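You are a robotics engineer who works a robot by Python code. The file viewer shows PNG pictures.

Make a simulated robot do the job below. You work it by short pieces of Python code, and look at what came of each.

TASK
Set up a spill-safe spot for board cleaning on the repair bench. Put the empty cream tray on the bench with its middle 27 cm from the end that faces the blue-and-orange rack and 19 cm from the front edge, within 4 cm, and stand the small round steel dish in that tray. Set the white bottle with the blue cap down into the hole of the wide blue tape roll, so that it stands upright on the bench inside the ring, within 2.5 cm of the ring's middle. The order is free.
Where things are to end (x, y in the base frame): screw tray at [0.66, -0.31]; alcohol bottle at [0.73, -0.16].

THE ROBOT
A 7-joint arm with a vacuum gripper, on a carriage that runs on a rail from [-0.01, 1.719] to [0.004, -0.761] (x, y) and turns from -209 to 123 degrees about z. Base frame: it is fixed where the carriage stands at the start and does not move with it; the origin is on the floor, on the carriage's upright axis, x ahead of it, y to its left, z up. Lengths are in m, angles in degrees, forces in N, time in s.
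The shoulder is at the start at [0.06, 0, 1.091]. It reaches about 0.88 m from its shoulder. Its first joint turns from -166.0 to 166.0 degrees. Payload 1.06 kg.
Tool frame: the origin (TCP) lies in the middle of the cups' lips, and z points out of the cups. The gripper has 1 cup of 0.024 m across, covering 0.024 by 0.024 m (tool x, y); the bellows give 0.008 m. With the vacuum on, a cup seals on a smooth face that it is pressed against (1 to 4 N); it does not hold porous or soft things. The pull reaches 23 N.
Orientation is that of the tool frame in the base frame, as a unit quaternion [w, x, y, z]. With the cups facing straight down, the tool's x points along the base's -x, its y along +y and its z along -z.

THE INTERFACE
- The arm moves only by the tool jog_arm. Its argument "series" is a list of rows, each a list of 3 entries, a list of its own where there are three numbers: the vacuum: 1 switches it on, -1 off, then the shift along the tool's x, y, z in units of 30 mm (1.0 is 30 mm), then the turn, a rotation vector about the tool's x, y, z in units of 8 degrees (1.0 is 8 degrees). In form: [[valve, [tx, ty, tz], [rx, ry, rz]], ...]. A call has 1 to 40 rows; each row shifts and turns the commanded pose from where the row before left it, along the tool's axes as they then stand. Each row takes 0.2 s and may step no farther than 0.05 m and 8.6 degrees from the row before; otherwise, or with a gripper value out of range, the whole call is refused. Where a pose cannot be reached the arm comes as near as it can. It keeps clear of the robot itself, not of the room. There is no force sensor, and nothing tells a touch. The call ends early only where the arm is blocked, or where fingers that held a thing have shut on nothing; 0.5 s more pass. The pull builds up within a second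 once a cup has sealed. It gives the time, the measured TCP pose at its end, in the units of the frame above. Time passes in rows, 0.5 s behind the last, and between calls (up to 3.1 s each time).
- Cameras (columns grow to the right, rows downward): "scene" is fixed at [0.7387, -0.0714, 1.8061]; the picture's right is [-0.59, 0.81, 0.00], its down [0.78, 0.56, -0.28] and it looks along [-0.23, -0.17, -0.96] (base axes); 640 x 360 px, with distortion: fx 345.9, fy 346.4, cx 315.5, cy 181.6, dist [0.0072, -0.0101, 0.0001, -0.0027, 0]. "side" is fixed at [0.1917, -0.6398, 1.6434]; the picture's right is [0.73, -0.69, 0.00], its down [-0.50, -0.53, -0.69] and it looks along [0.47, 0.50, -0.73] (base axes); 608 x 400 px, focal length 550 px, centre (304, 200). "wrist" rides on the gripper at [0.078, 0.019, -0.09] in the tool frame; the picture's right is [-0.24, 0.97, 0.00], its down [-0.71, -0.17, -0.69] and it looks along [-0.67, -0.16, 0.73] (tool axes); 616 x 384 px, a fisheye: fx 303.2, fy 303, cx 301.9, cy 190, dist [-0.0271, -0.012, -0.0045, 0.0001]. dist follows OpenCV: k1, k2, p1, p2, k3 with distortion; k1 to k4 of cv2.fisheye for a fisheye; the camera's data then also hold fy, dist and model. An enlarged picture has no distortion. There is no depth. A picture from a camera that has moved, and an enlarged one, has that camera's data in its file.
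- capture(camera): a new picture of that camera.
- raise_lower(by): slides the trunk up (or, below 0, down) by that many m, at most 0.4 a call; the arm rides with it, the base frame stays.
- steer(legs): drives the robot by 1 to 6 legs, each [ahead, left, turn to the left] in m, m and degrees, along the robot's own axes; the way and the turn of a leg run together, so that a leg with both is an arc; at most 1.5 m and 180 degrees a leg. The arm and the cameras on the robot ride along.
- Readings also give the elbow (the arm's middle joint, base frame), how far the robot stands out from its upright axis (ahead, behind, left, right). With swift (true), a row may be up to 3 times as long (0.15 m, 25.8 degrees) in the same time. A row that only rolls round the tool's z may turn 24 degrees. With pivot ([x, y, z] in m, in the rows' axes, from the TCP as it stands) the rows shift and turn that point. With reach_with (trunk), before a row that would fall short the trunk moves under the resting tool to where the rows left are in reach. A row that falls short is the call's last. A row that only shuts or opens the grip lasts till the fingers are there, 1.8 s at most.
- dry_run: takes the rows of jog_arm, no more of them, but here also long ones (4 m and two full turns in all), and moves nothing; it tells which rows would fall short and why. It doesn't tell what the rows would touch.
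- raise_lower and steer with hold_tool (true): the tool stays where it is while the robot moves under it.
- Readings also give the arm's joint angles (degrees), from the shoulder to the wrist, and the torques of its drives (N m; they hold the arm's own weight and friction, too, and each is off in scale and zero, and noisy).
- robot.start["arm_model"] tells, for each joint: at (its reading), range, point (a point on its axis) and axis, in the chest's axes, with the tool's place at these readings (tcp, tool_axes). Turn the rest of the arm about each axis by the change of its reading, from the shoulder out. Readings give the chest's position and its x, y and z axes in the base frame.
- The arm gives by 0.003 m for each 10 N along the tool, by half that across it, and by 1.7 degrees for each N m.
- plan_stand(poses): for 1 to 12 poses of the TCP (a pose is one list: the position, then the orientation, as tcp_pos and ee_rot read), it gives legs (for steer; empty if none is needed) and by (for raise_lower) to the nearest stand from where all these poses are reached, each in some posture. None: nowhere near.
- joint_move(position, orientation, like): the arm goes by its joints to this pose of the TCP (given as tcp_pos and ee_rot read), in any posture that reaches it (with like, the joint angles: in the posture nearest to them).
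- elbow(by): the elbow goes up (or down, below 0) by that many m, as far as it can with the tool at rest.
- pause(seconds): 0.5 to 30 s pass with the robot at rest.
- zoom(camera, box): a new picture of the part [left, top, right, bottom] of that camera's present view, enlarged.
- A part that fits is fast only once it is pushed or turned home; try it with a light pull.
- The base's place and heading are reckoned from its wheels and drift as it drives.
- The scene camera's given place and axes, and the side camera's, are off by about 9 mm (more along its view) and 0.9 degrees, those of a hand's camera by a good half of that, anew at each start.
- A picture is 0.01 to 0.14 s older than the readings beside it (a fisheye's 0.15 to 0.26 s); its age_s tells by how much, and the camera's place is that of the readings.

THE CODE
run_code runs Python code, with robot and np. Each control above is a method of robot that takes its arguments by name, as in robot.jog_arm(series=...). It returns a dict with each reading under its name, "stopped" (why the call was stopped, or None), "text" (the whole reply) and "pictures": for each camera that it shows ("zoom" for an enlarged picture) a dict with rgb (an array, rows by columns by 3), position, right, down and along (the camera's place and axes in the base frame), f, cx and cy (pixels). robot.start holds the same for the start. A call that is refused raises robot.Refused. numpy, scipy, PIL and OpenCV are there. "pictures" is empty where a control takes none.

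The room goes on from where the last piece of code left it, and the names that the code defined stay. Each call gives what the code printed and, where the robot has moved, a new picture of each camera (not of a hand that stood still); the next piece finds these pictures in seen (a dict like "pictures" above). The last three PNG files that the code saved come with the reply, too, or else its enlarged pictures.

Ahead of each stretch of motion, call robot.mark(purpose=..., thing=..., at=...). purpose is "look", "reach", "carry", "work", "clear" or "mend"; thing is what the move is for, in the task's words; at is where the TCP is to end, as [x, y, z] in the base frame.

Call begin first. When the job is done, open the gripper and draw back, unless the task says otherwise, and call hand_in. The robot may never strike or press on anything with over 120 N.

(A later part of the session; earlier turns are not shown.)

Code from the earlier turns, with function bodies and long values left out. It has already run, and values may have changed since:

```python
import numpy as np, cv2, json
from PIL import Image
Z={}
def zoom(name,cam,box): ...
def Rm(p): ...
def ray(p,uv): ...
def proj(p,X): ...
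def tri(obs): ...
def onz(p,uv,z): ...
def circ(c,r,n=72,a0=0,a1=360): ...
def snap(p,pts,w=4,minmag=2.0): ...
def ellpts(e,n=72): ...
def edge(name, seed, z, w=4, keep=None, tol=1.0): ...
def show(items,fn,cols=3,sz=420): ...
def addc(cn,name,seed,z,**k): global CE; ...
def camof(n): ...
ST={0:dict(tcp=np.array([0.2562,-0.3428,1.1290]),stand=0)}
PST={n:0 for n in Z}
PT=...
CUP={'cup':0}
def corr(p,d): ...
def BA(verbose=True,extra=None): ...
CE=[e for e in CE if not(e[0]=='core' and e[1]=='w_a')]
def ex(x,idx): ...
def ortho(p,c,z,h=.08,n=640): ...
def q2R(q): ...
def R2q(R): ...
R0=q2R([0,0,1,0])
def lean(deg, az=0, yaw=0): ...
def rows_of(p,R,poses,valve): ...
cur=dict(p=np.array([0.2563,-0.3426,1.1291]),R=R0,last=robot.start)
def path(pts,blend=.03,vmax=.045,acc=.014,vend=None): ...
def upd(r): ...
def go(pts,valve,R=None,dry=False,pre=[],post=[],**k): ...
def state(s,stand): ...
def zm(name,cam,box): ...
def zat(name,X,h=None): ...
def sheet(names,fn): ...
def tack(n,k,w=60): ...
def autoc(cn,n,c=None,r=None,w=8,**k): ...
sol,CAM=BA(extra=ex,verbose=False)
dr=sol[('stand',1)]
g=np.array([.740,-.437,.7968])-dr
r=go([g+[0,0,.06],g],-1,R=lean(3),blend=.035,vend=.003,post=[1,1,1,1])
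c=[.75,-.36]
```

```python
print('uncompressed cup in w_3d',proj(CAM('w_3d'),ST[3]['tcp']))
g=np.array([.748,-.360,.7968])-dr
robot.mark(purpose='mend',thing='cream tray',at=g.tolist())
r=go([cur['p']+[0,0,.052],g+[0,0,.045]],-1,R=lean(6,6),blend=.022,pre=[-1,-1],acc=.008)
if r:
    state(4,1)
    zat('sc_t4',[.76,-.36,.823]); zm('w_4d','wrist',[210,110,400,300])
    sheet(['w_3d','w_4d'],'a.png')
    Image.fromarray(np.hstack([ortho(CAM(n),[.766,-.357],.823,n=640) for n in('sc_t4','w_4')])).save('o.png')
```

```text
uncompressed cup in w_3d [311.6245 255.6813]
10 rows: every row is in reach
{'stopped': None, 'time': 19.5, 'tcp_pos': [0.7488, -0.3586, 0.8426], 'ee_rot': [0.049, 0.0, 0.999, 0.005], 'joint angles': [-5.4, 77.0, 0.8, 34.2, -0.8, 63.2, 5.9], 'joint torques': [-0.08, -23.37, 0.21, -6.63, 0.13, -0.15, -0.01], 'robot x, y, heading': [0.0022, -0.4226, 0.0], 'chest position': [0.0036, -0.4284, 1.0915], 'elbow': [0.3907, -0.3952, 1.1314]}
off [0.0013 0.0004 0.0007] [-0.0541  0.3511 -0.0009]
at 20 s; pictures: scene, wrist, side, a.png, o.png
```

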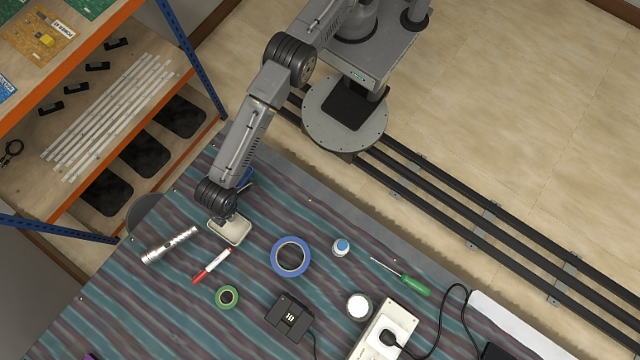

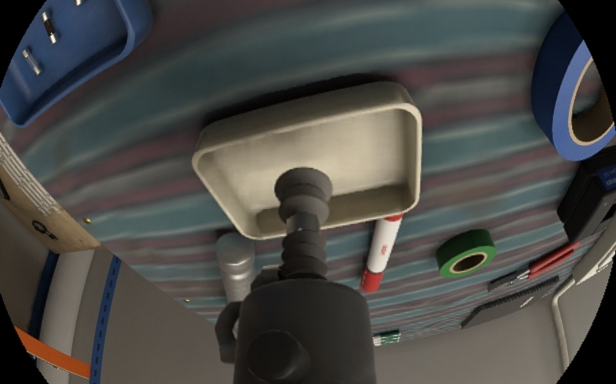

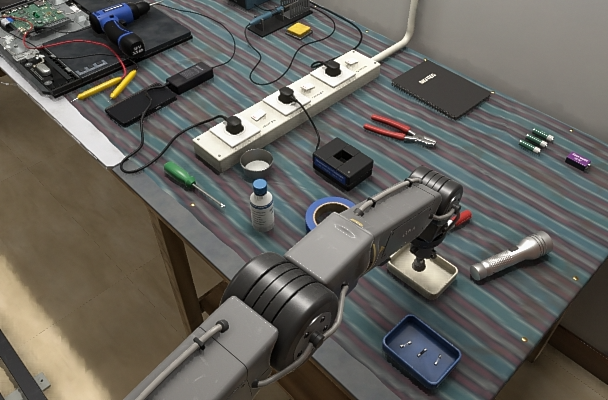

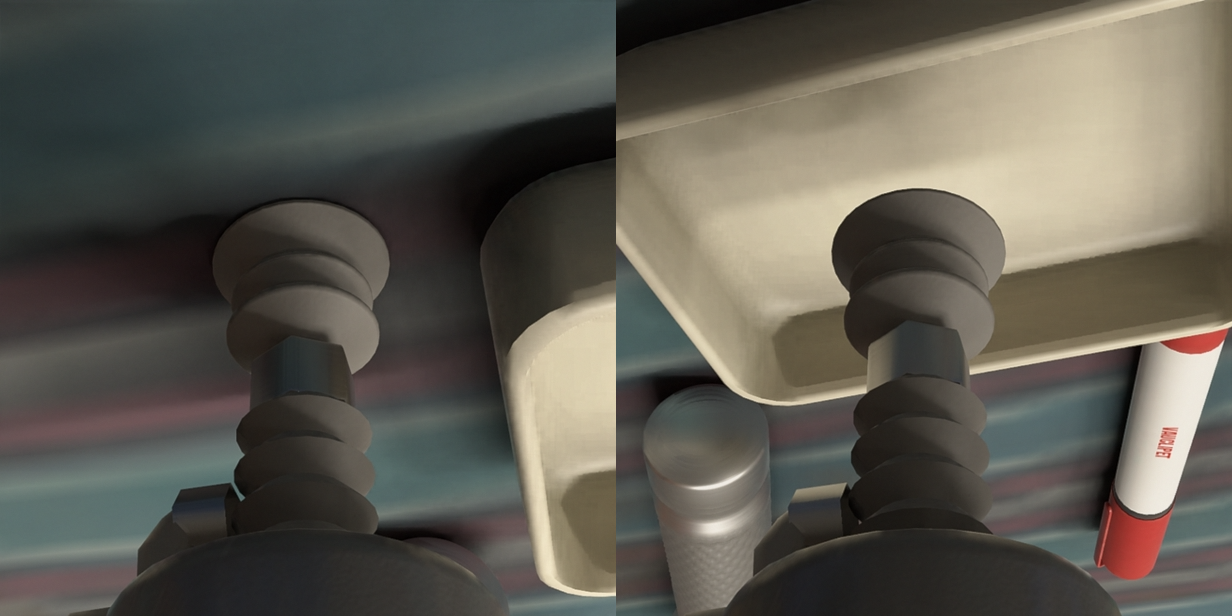

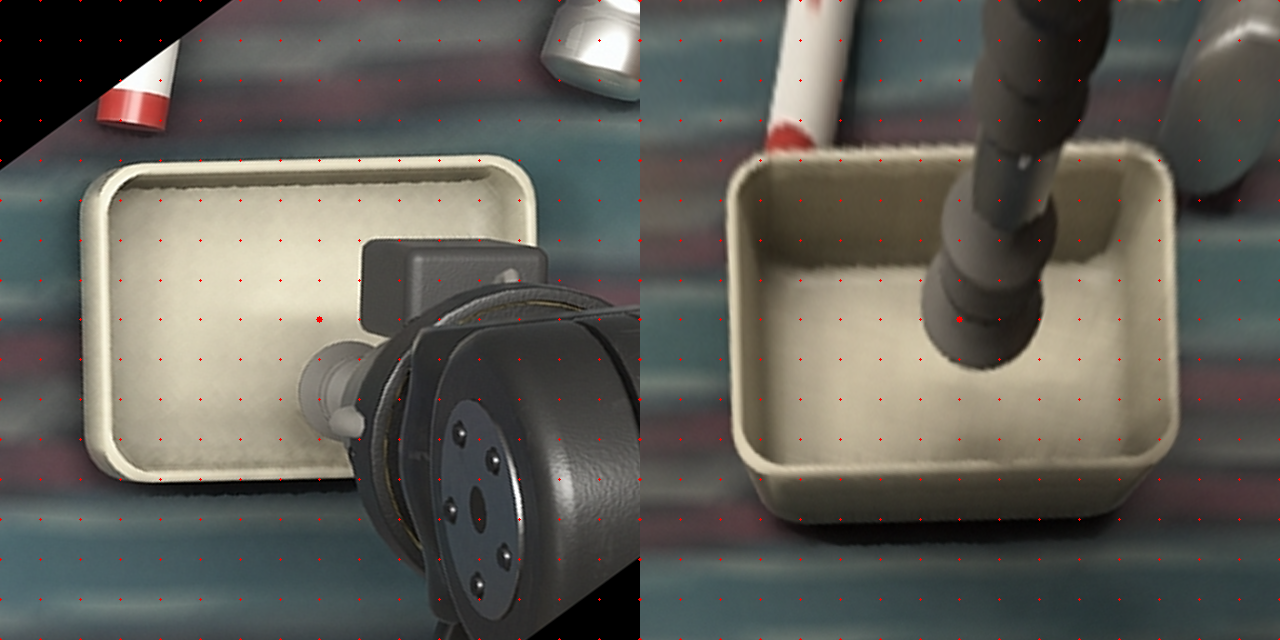

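```python
g=cur['p'].copy(); g[2]=.7992
robot.mark(purpose='reach',thing='cream tray',at=g.tolist())
r=go([g],-1,acc=.008,vend=.003,post=[1,1,1,1])
if r:
    state(5,1)
    zat('sd_g5',ST[5]['tcp']); zm('w_5d','wrist',[210,110,400,300])
    sheet(['sd_g5','w_5d'],'a.png')
```

```text
11 rows: every row is in reach
{'stopped': None, 'time': 22.4, 'tcp_pos': [0.7474, -0.36, 0.8014], 'ee_rot': [0.052, 0.001, 0.999, 0.007], 'joint angles': [-5.3, 82.1, 0.9, 31.0, -0.7, 60.9, 5.7], 'joint torques': [-0.43, -5.49, -0.04, 2.32, 0.07, 0.38, 0.04], 'robot x, y, heading': [0.0022, -0.4226, 0.0], 'chest position': [0.0034, -0.4284, 1.0915], 'elbow': [0.3944, -0.3943, 1.099]}
off [-0.0001 -0.001   0.0022] [ 0.1807  0.0085 -0.1052]
at 22 s; pictures: scene, wrist, side, a.png
```

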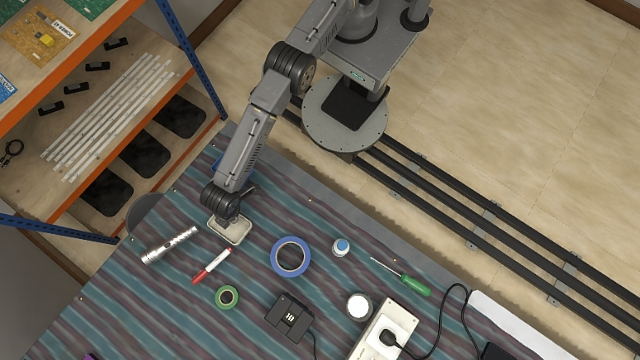

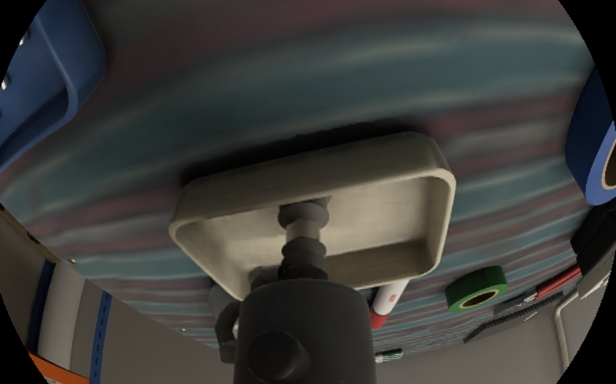

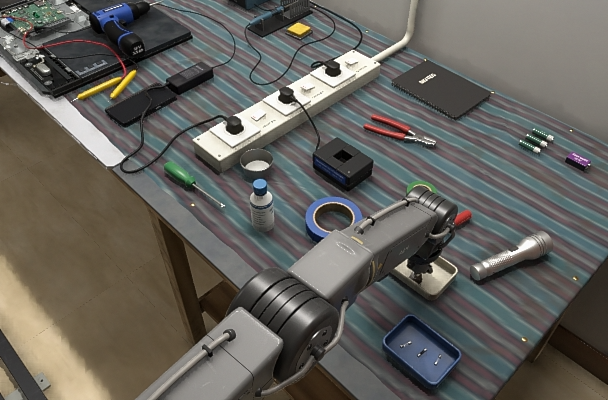

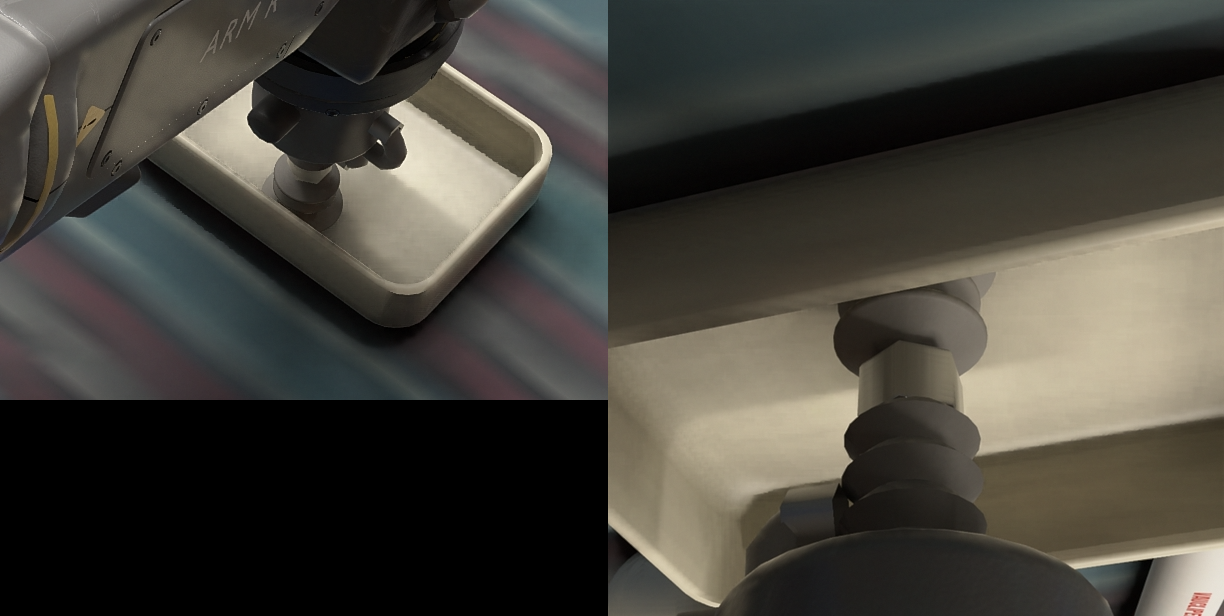

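```python
zat('sc_t5',[.76,-.36,.823])
o5=np.hstack([ortho(CAM(n),[.766,-.357],.825,n=480) for n in('sc_t5','sd_g5','w_5')])
t=np.array([.659,-.314,.803])-dr
robot.mark(purpose='carry',thing='cream tray',at=t.tolist())
r=go([cur['p']+[-.002,0,.04],t+[0,0,.028]],1,blend=.025,acc=.007)
if r:
    state(6,1)
    zat('sd_g6',ST[6]['tcp']); zat('sc_t6',[.677,-.31,.84]); zm('w_6d','wrist',[210,110,400,300])
    sheet(['w_5d','w_6d'],'a.png')
    Image.fromarray(np.vstack([o5,np.hstack([ortho(CAM(n),[.677,-.31],.853,n=480) for n in('sc_t6','sd_g6','w_6')])])).save('o.png')
```

```text
9 rows: every row is in reach
{'stopped': None, 'time': 24.5, 'tcp_pos': [0.6583, -0.3132, 0.8316], 'ee_rot': [0.051, -0.001, 0.999, 0.005], 'joint angles': [-10.8, 58.5, 0.2, 73.2, -1.0, 42.5, 11.6], 'joint torques': [-0.7, -6.64, -0.36, 0.08, 0.08, 0.24, 0.03], 'robot x, y, heading': [0.0022, -0.4226, 0.0], 'chest position': [0.0034, -0.4284, 1.0915], 'elbow': [0.3576, -0.3702, 1.2342]}
off [-0.0002 -0.0002  0.0005] [-0.06    0.1216  0.1123]
at 25 s; pictures: scene, wrist, side, a.png, o.png
```

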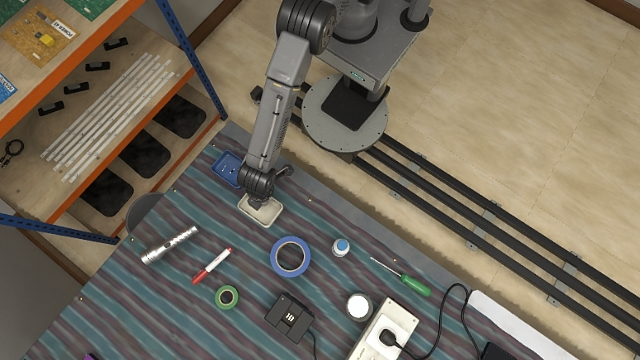

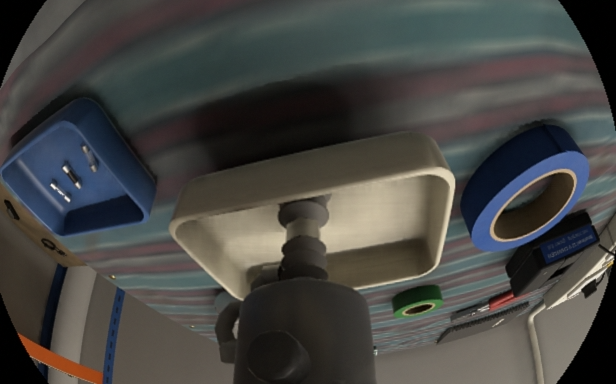

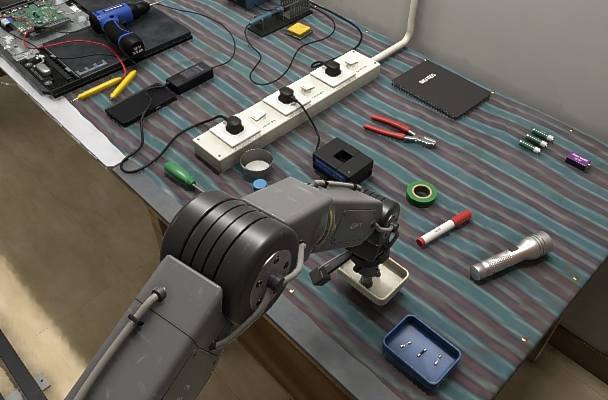

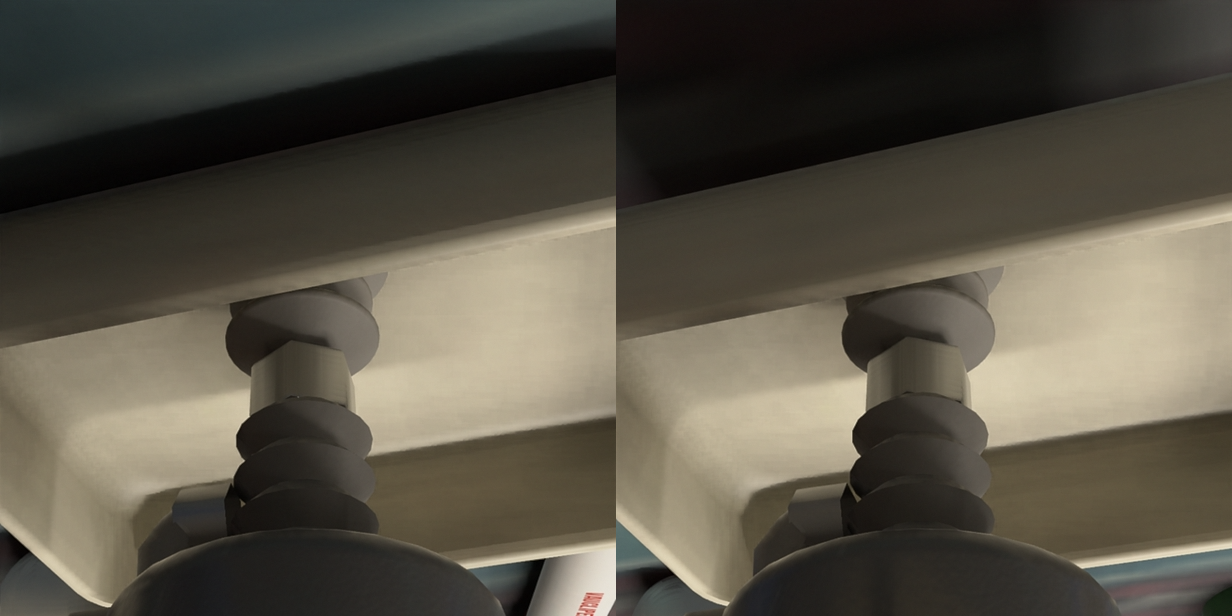

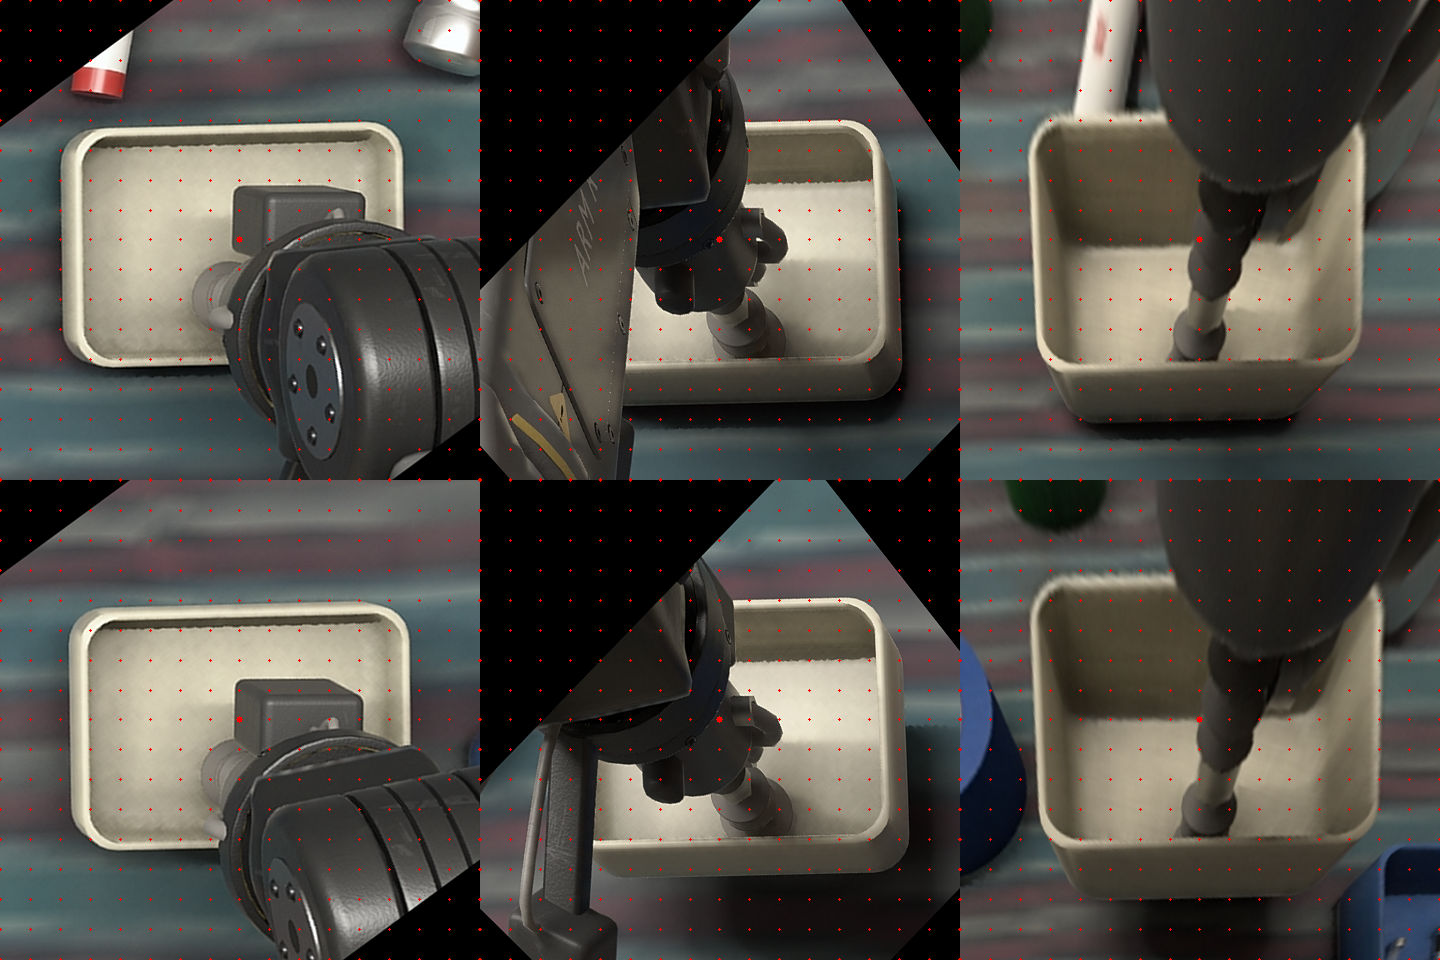

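```python
t=cur['p'].copy(); t[2]=.8005
robot.mark(purpose='carry',thing='cream tray',at=t.tolist())
r=go([t],1,acc=.007,vend=.003)
up=np.array([.634,-.313,.95])-dr
robot.mark(purpose='clear',thing='cream tray',at=up.tolist())
r=go([t+[0,0,.07],up],-1,R=R0,pre=[-1,-1,-1],blend=.03,acc=.007)
if r:
    state(7,1)
    zat('sd_t7',[.677,-.31,.825]); zat('sc_t7',[.677,-.31,.825])
    Image.fromarray(np.hstack([ortho(CAM(n),[.677,-.31],.825,n=480) for n in('sc_t7','sd_t7','w_7')])).save('o.png')
```

```text
6 rows: every row is in reach
{'stopped': None, 'time': 25.9, 'tcp_pos': [0.6586, -0.3136, 0.8017], 'ee_rot': [0.05, -0.001, 0.999, 0.005], 'joint angles': [-10.8, 62.3, 0.2, 71.5, -0.9, 40.6, 11.5], 'joint torques': [-0.3, -5.03, 0.07, 1.08, 0.08, 0.29, 0.05], 'robot x, y, heading': [0.0021, -0.4226, 0.0], 'chest position': [0.0033, -0.4284, 1.0916], 'elbow': [0.3664, -0.3692, 1.2122]}
off [ 0.0001 -0.0006  0.0012] [-0.06    0.236   0.1129]
13 rows: every row is in reach
{'stopped': None, 'time': 29.4, 'tcp_pos': [0.6334, -0.313, 0.9505], 'ee_rot': [0.002, -0.001, 1.0, -0.001], 'joint angles': [-10.9, 46.0, 0.6, 74.8, -0.5, 59.1, 11.6], 'joint torques': [-0.98, -19.28, 0.12, -6.58, 0.07, 0.08, 0.05], 'robot x, y, heading': [0.0021, -0.4226, 0.0], 'chest position': [0.0035, -0.4284, 1.0915], 'elbow': [0.3225, -0.3767, 1.2961]}
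off [-0.0001 -0.001   0.0004] [-0.1146 -0.2292  0.1146]
at 29 s; pictures: scene, wrist, side, o.png
```

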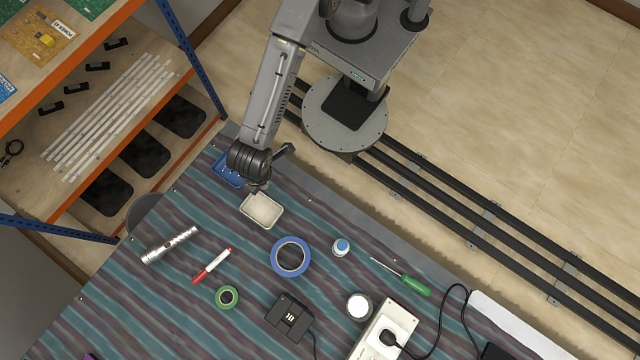

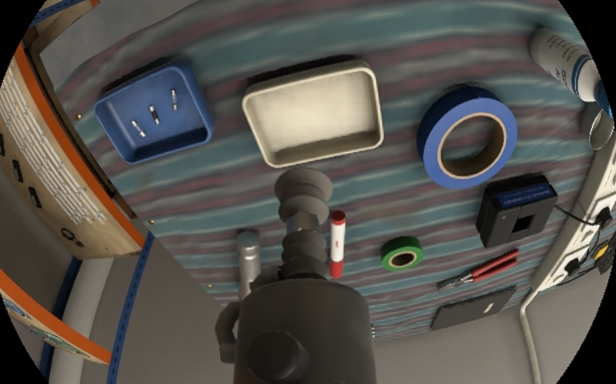

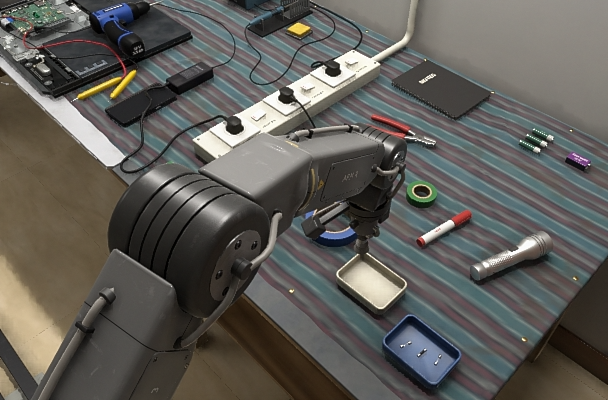

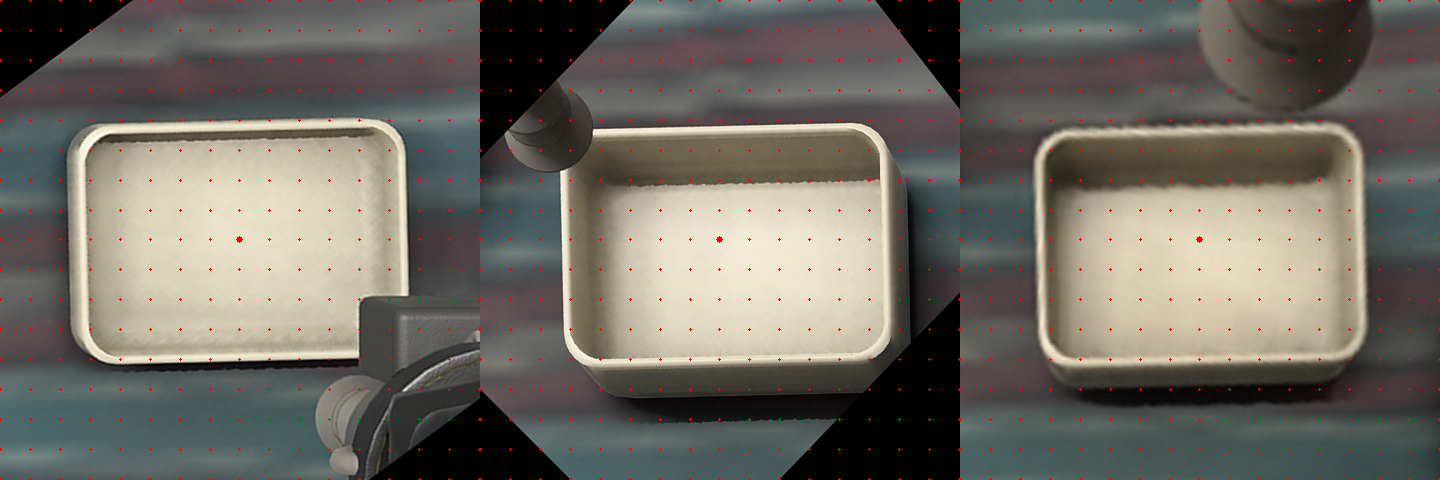

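```python
for k in('tA','tB'): zat('w_7'+k,sol[k]); tack('w_7'+k,k)
zat('w_7r',sol['tape'][:3],60); autoc('core','w_7r',w=6); autoc('tape','w_7r',w=6)
zat('sd_g7',ST[7]['tcp']);zat('sc_g7',ST[7]['tcp'])
autoc('cup7','sd_g7',ST[7]['tcp']+dr,.0125,keep=lambda u,v:v>185)
autoc('cup7','sc_g7',ST[7]['tcp']+dr,.0125,w=6,keep=lambda u,v:(v>188 or u>338)); CUP['cup7']=7
zat('sc_b7',sol['cap'][:3]); autoc('cap','sc_b7',w=4)
show([(n,q) for c,n,q in CE[-5:]],'edges.png',cols=5,sz=300)
def ex(x,idx): return list((x[idx['tape']][:3]-x[idx['core']][:3])/.0003)+[(x[idx['zt']][0]-.8005)/.001]
sol,CAM=BA(extra=ex)
```

```text
w_7tA tA pred (np.float64(414.6), np.float64(365.5)) found (np.float64(1.979208053674795), array([416.011 , 364.1221]), 385.5)
w_7tB tB pred (np.float64(360.2), np.float64(284.5)) found (np.float64(2.719132713877302), array([362.67  , 283.2918]), 427.5)
w_7r 72 [ 0.7364 -0.1653  0.8242] 0.0401
w_7r 71 [ 0.7363 -0.1653  0.8242] 0.0547
sd_g7 42 [ 0.6356 -0.3049  0.9504] 0.0126
sc_g7 36 [ 0.6192 -0.3222  0.9504] 0.0124
sc_b7 60 [ 0.6209 -0.0715  0.9157] 0.0126
  res corner sc_e [-1.2051  0.5853]
  res corner w_b [-0.2468  0.8006]
  circ core sc_bt -0.01 0.1
  circ core sd_r -0.0 0.17
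  circ rim sc_d -0.16 0.1
  circ rim sd_d -0.21 0.19
  circ rim w_a 0.2 0.33
  circ cap sc_bt -0.0 0.17
  circ cap sd_bo -0.21 0.29
  circ cap w_a 0.08 0.3
  circ cup sd_g 0.01 0.09
  circ cup sc_g 0.01 0.2
  circ cup w_b 0.01 0.08
  circ tape sc_bt -0.04 0.12
  circ tape sd_r -0.04 0.19
  circ tape w_a 0.12 0.26
  circ core w_1a -0.01 0.1
  circ tape w_1a -0.01 0.09
  circ cup1 sd_g1 -0.11 0.11
  circ cup1 sc_g1 -0.23 0.19
  circ cup1 w_1d 0.09 0.06
  circ cup2 sd_g2 -0.03 0.12
  circ cup2 sc_g2 -0.05 0.12
  circ core w_7r 0.01 0.09
  circ tape w_7r -0.02 0.09
  circ cup7 sd_g7 -0.04 0.12
  circ cup7 sc_g7 0.01 0.12
  circ cap sc_b7 -0.01 0.19
cost 42.268395049871785
scene [ 0.      0.0095 -0.0038 -0.0063 -0.0022 -0.0068] +- [0.002  0.0026 0.0018]
side [ 0.0043  0.0046  0.0031 -0.0002  0.0021  0.0082] +- [0.0012 0.0011 0.0015]
wrist [-0.0006 -0.0011 -0.0092  0.0008  0.0007  0.0009] +- [0.0006 0.0006 0.0008]
('stand', 0) [-0.  0.  0.] +- [0. 0. 0.]
('stand', 1) [ 0.0004 -0.0009 -0.    ] +- [0.0006 0.0007 0.0004]
tA [ 0.6038 -0.565   0.7997] +- [0.0008 0.0008 0.0008]
tB [ 0.7838 -0.5636  0.7995] +- [0.0011 0.001  0.0008]
tC [ 0.5663 -0.2183  0.7994] +- [0.0007 0.0007 0.0008]
tD [0.5641 0.0816 0.7995] +- [0.0012 0.0011 0.0008]
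corner [ 0.5076 -0.58    0.7969] +- [0.0008 0.0009 0.0011]
s1 [0.6738 0.1242 0.8404] +- [0.0013 0.0012 0.001 ]
s2 [0.6733 0.2    0.84  ] +- [0.0015 0.0014 0.001 ]
led [ 0.8325 -0.1097  0.8463] +- [0.0012 0.0011 0.0008]
tip [0.6017 0.0184 0.8124] +- [0.0011 0.001  0.001 ]
fuse [ 0.6355 -0.4597  0.8068] +- [0.0008 0.0007 0.001 ]
core [ 0.7339 -0.1622  0.825   0.041 ] +- [0.0009 0.0009 0.0008]
rim [0.7303 0.0678 0.8297 0.0361] +- [0.0013 0.0011 0.0009]
cap [ 0.6339 -0.0629  0.9164  0.0126] +- [0.0009 0.0008 0.0007]
tape [ 0.7339 -0.1622  0.8249  0.056 ] +- [0.0009 0.0009 0.0008]
cupr [0.0125 0.0007] +- [0.0001 0.0005]
zt [0.7996] +- [0.0007]
at 29 s; pictures: edges.png
```

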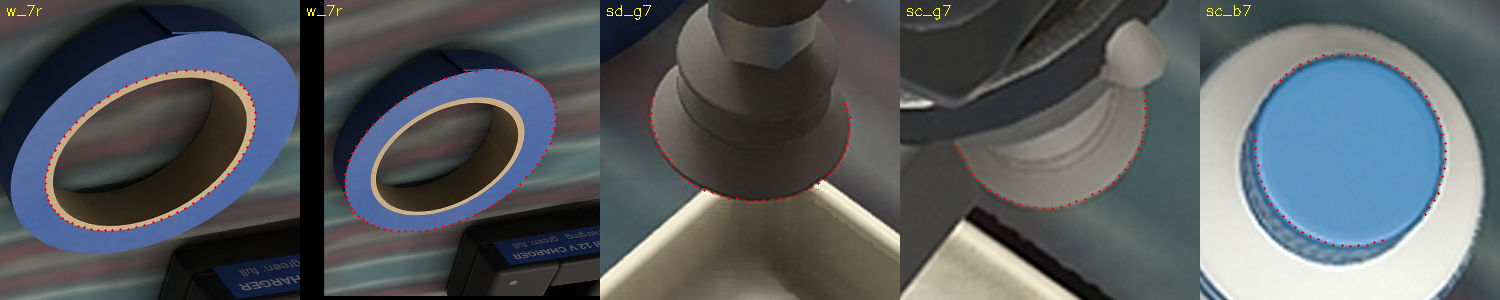

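```python
robot.mark(purpose='reach',thing='white bottle with the blue cap',at=[.634,-.063,.915])
r=robot.steer(legs=[[-0.0014,0.251,0]]); upd(r)
cur['p']=np.array(r['tcp_pos'])
state(8,2)
zat('sd_g8',ST[8]['tcp']-[0,0,.015]);zat('sc_g8',ST[8]['tcp']); zm('w_8d','wrist',[220,85,390,255])
sheet(['sd_g8','w_8d'],'a.png')
for n in('sd_g8','w_8d'): print(n,proj(CAM(n),ST[8]['tcp']),proj(CAM(n),sol['cap'][:3]))
```

```text
{'stopped': None, 'time': 31.5, 'tcp_pos': [0.6319, -0.0625, 0.9519], 'ee_rot': [0.002, -0.001, 1.0, -0.001], 'joint angles': [-10.9, 46.0, 0.6, 74.7, -0.5, 59.1, 11.6], 'joint torques': [-0.56, -19.29, 0.03, -6.5, 0.09, -0.04, 0.05], 'robot x, y, heading': [0.0042, -0.1768, 0.0], 'chest position': [0.0006, -0.1782, 1.0899], 'elbow': [0.3194, -0.1254, 1.2952]}
sd_g8 [301.5191 166.1637] [314.8092 246.2533]
w_8d [294.7233 390.075 ] [295.0665 239.9871]
at 31 s; pictures: scene, wrist, side, a.png
```

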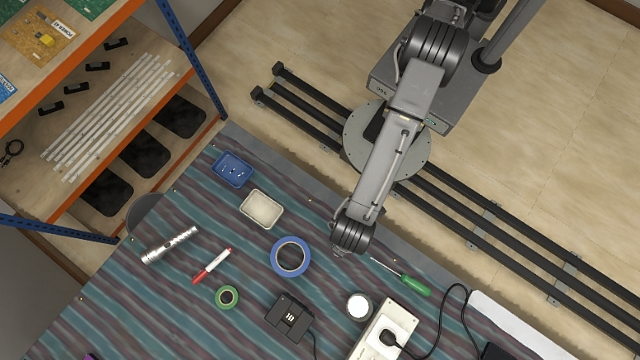

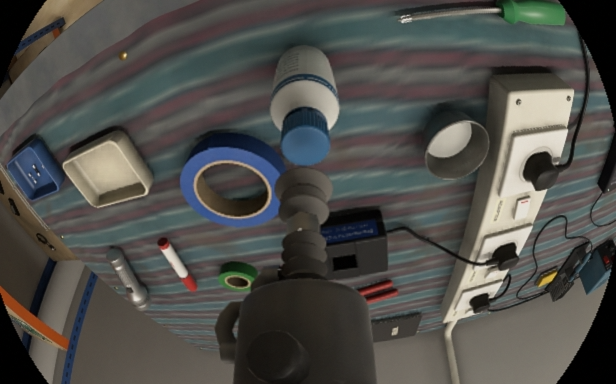

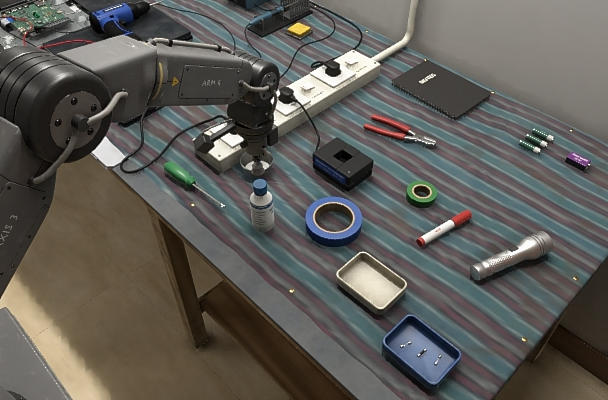

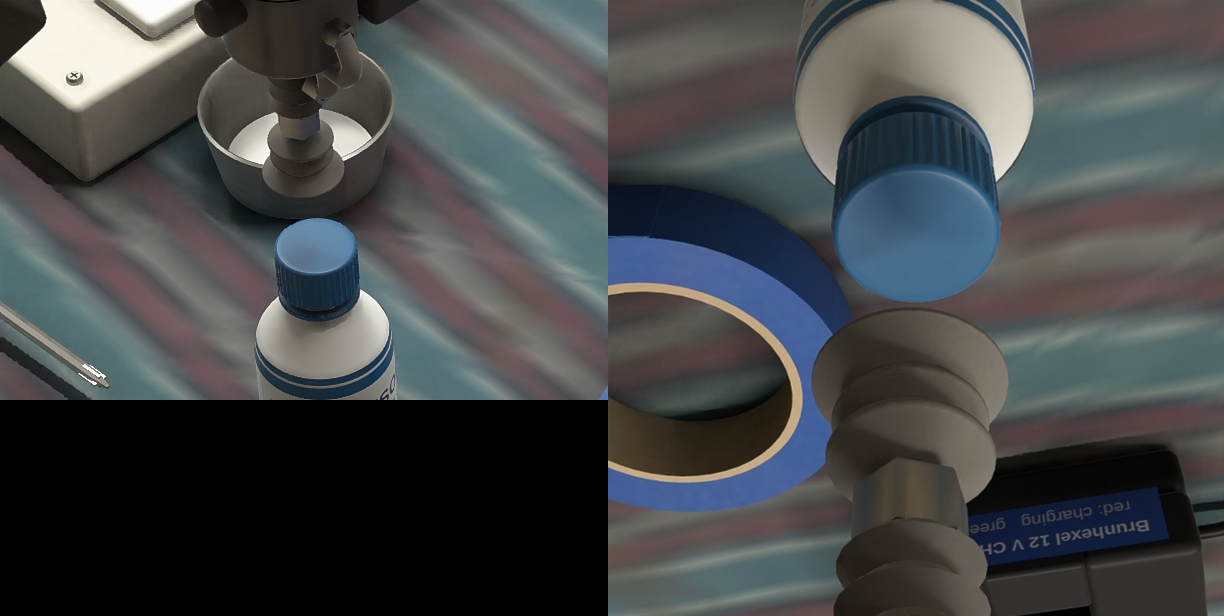

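```python
addc('cap','w_8d',[(228,232),(310,164),(392,228),(308,302)],.9164,w=4)
addc('cap','sd_g8',[(276,248),(317,218),(357,244),(317,275)],.9164,w=3)
addc('cup8','w_8d',[(204,382),(302,308),(400,382),(225,335)],.951,keep=lambda u,v:v<415)
addc('cup8','sd_g8',[(262,170),(303,197),(345,167),(335,150)],.951,w=3,keep=lambda u,v:v>155); CUP['cup8']=8
zat('w_8r',sol['tape'][:3],62); autoc('core','w_8r',w=8,keep=lambda u,v:u<480)
zat('w_8tC',sol['tC']); tack('w_8tC','tC')
zat('w_8s',sol['rim'][:3]+[0,.01,0],60)
print(proj(CAM('w_8s'),circ(sol['rim'][:3],sol['rim'][3],4)))
show([(n,q) for c,n,q in CE[-5:]],'edges.png',cols=5,sz=300)
sheet(['w_8s'],'a.png')
sol,CAM=BA(extra=ex,verbose=False)
def cupat(s): return ST[s]['tcp']+sol[('tcp',s)]+sol[('stand',ST[s]['stand'])]
print('cup',cupat(8),'cap',sol['cap'],'d',sol['cap'][:3]-cupat(8),sol[('stand',2)],sol['cupr'],sol['core'])
```

```text
w_8d 56 [ 0.637  -0.0611  0.9164] 0.0121
sd_g8 71 [ 0.6334 -0.0532  0.9164] 0.0124
w_8d 34 [ 0.6339 -0.0616  0.951 ] 0.0118
sd_g8 48 [ 0.631  -0.0532  0.951 ] 0.0125
w_8r 56 [ 0.7359 -0.1583  0.825 ] 0.0399
w_8tC tC pred (np.float64(408.7), np.float64(390.7)) found (np.float64(4.91853035279007), array([413.0075, 388.2643]), 845.0)
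[[188.16   440.3823]
 [351.2423 316.5714]
 [227.7326 225.3622]
 [ 67.2029 367.8115]]
cup [ 0.6318 -0.0638  0.9512] cap [ 0.634  -0.063   0.9167  0.0126] d [ 0.0023  0.0008 -0.0345] [-0.     -0.0016 -0.0002] [0.0125 0.0007] [ 0.734  -0.1622  0.8252  0.041 ]
at 31 s; pictures: edges.png, a.png
```

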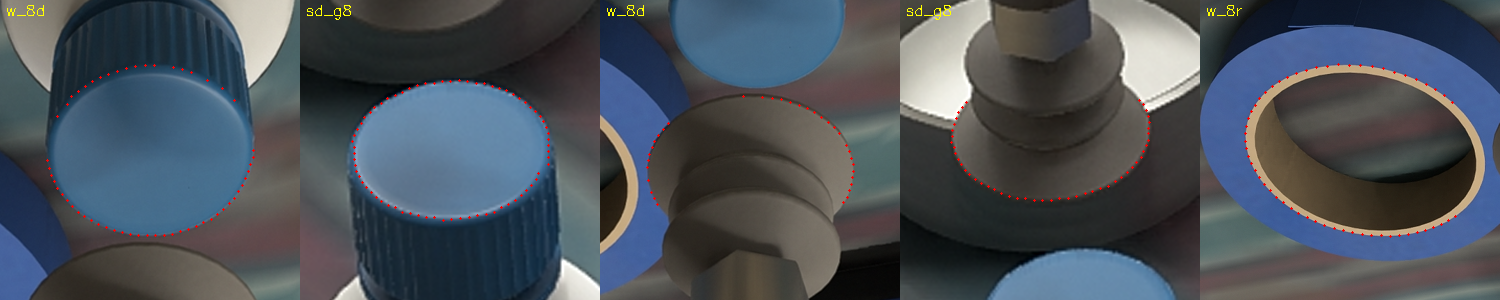

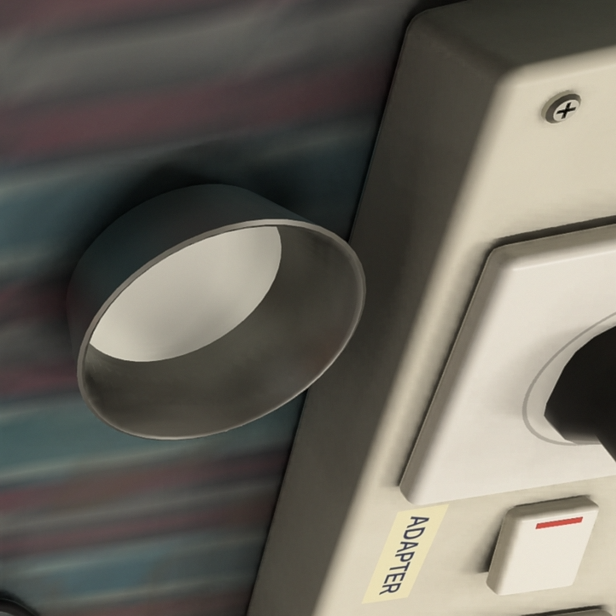

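```python
dr=sol[('stand',2)]
cur['p']=cupat(8)-dr
g=sol['cap'][:3]-dr+[0,0,-.0025]
robot.mark(purpose='reach',thing='white bottle with the blue cap',at=g.tolist())
r=go([g+[0,0,.014],g],-1,blend=.008,acc=.007,vend=.002,post=[1,1,1,1])
if r:
    state(9,2)
    zat('sd_g9',ST[9]['tcp']-[0,0,.03]); zm('w_9d','wrist',[210,110,400,300])
    sheet(['sd_g9','w_9d'],'a.png')
```

```text
11 rows: every row is in reach
{'stopped': None, 'time': 34.2, 'tcp_pos': [0.6347, -0.06, 0.9126], 'ee_rot': [0.002, -0.001, 1.0, -0.001], 'joint angles': [-11.0, 49.7, 0.5, 74.7, -0.6, 55.4, 11.7], 'joint torques': [-0.13, -5.87, -0.25, 1.07, -0.07, 0.09, 0.04], 'robot x, y, heading': [-0.0001, -0.1798, 0.1], 'chest position': [0.0022, -0.1776, 1.0913], 'elbow': [0.3352, -0.1239, 1.2776]}
off [ 0.0006  0.0014 -0.0018] [-0.1146 -0.2292  0.1146]
at 34 s; pictures: scene, wrist, side, a.png
```

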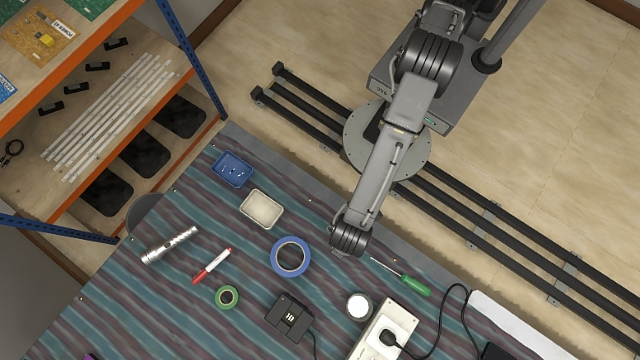

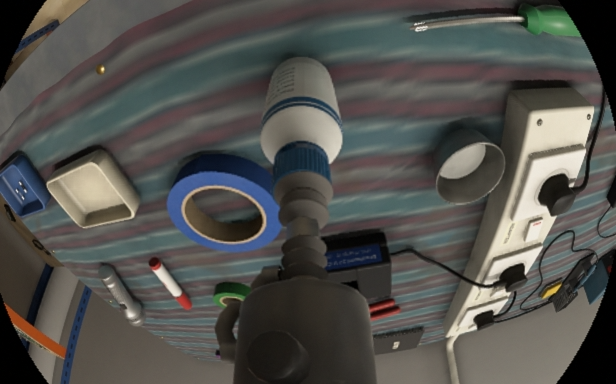

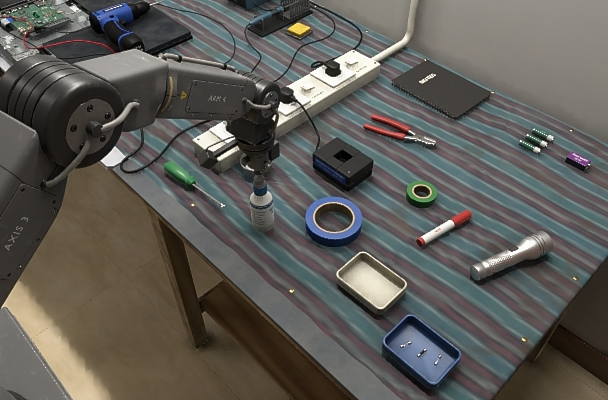

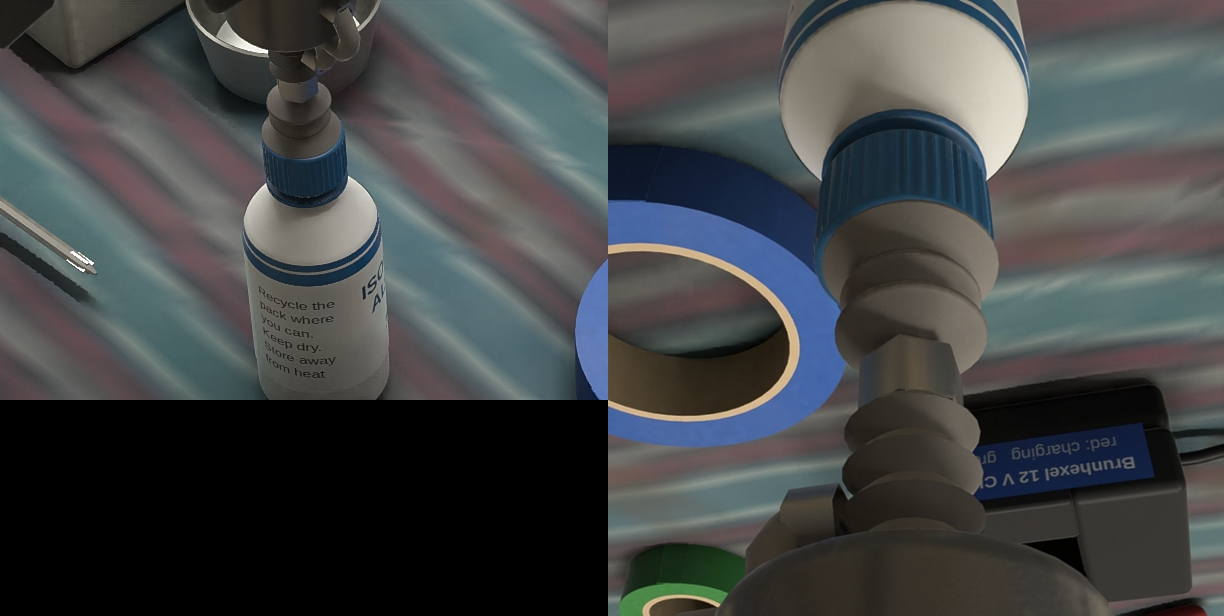

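```python
zg=cur['p'][2]
t=np.array([.732,-.162,zg])-dr*[1,1,0]
robot.mark(purpose='carry',thing='white bottle with the blue cap',at=t.tolist())
r=go([cur['p']+[0,0,.05],t+[0,0,.042]],1,blend=.03,acc=.005,vmax=.028,vend=.004)
if r:
    state(10,2)
    zat('sd_g10',ST[10]['tcp']-[0,0,.085],80); zm('w_10d','wrist',[200,10,410,220])
    sheet(['sd_g10','w_10d'],'a.png')
    print(proj(CAM('w_10d'),[[.734,-.162,.825],list(ST[10]['tcp'][:2])+[.825]]))
    Image.fromarray(ortho(CAM('w_10'),cur['p'][:2],.825)).save('o.png')
```

```text
13 rows: every row is in reach
{'stopped': None, 'time': 37.2, 'tcp_pos': [0.7326, -0.1607, 0.9562], 'ee_rot': [0.002, -0.001, 1.0, -0.002], 'joint angles': [-1.3, 68.4, 0.2, 31.7, -0.2, 79.7, 1.4], 'joint torques': [-0.15, -8.43, -0.25, 0.55, -0.12, -0.04, 0.06], 'robot x, y, heading': [-0.0001, -0.1798, 0.1], 'chest position': [0.0022, -0.1776, 1.0913], 'elbow': [0.3851, -0.1683, 1.1803]}
off [ 0.0006 -0.0003 -0.0002] [-0.2292 -0.2292  0.1146]
[[296.5676 250.6915]
 [299.6031 245.3279]]
at 37 s; pictures: scene, wrist, side, a.png, o.png
```

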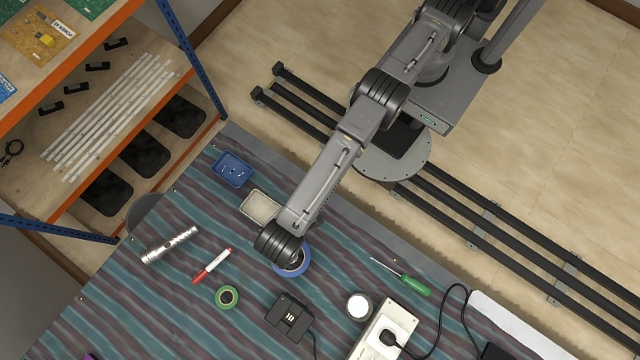

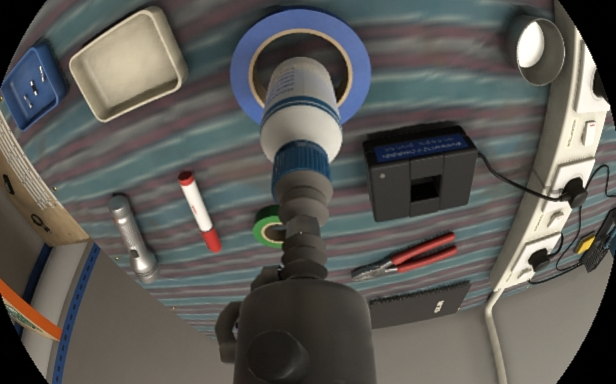

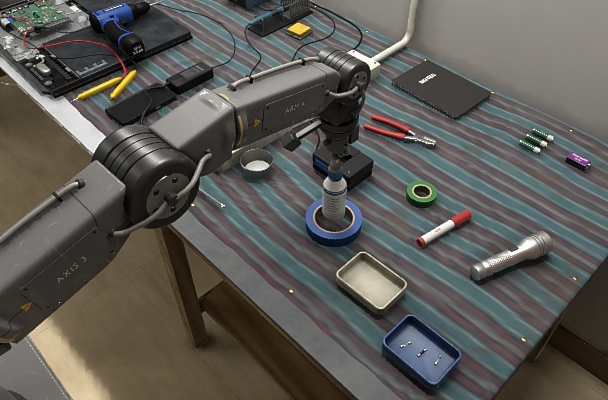

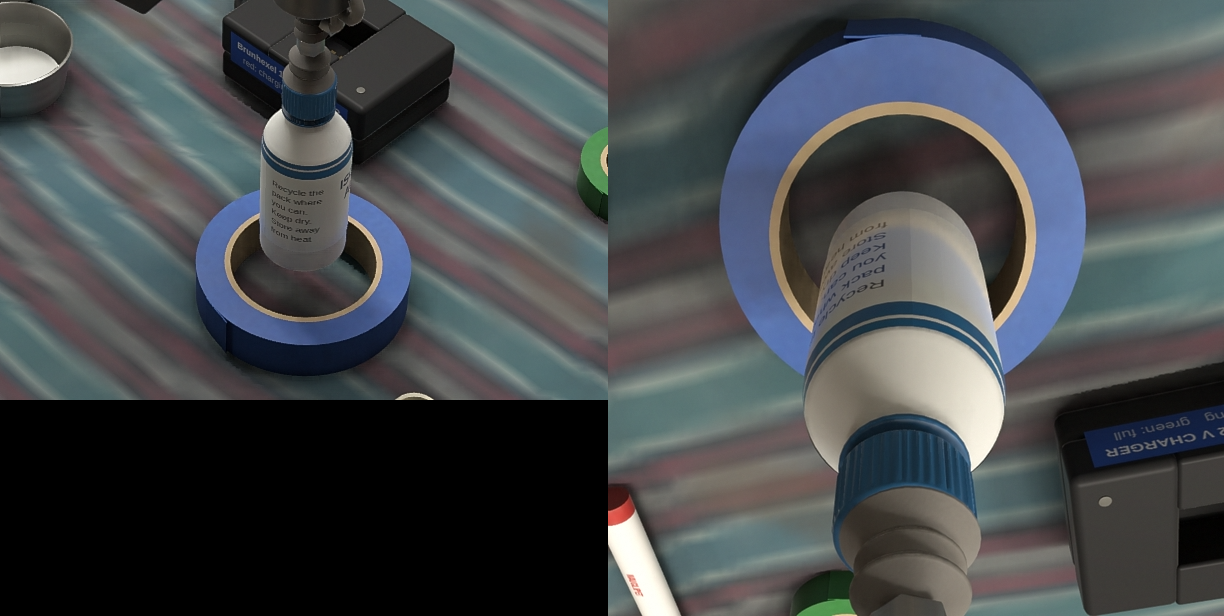

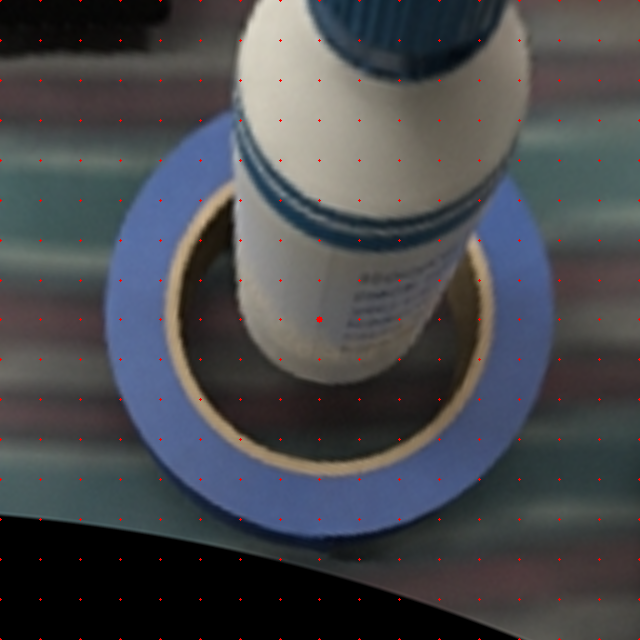

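```python
t=cur['p'].copy(); t[2]=zg-.0005
robot.mark(purpose='carry',thing='white bottle with the blue cap',at=t.tolist())
r=go([t],1,acc=.006,vend=.002)
if r and not r['stopped'] and abs(r['tcp_pos'][2]-t[2])<.003:
    up=t+[-.002,0,.036]
    robot.mark(purpose='clear',thing='white bottle with the blue cap',at=up.tolist())
    r=go([t+[0,0,.015],up],-1,pre=[-1,-1,-1,-1],blend=.005,acc=.005)
    state(11,2)
    zat('sd_g11',ST[11]['tcp']-[0,0,.085],80); zm('w_11d','wrist',[200,10,410,220])
    sheet(['sd_g11','w_11d'],'a.png')
    zat('sc_d11',sol['rim'][:3]); zat('sd_d11',sol['rim'][:3])
    Image.fromarray(np.hstack([ortho(CAM(n),sol['rim'][:2],sol['rim'][2],n=480) for n in('sc_d11','sd_d11','w_8s')])).save('o.png'); print(sol['rim'])
```

```text
8 rows: every row is in reach
{'stopped': None, 'time': 38.8, 'tcp_pos': [0.7321, -0.1594, 0.9156], 'ee_rot': [0.002, -0.001, 1.0, -0.001], 'joint angles': [-1.3, 70.8, 0.2, 33.9, -0.2, 75.0, 1.4], 'joint torques': [-0.3, -5.59, -0.4, 1.76, -0.05, -0.04, 0.15], 'robot x, y, heading': [-0.0001, -0.1798, 0.1], 'chest position': [0.0021, -0.1777, 1.0913], 'elbow': [0.3864, -0.1684, 1.1668]}
off [0.0001 0.001  0.0017] [-0.1146 -0.2292  0.1146]
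10 rows: every row is in reach
{'stopped': None, 'time': 41.5, 'tcp_pos': [0.7307, -0.1601, 0.9498], 'ee_rot': [0.003, -0.001, 1.0, -0.001], 'joint angles': [-1.3, 67.8, 0.2, 34.0, -0.2, 78.0, 1.4], 'joint torques': [-0.38, -22.16, 0.29, -7.18, 0.09, 0.11, 0.04], 'robot x, y, heading': [-0.0001, -0.1798, 0.1], 'chest position': [0.0023, -0.1777, 1.0913], 'elbow': [0.3831, -0.1676, 1.183]}
off [ 0.0007  0.0003 -0.0001] [-0.1146 -0.3438  0.1146]
[0.7303 0.0677 0.83   0.0362]
at 42 s; pictures: scene, wrist, side, a.png, o.png
```

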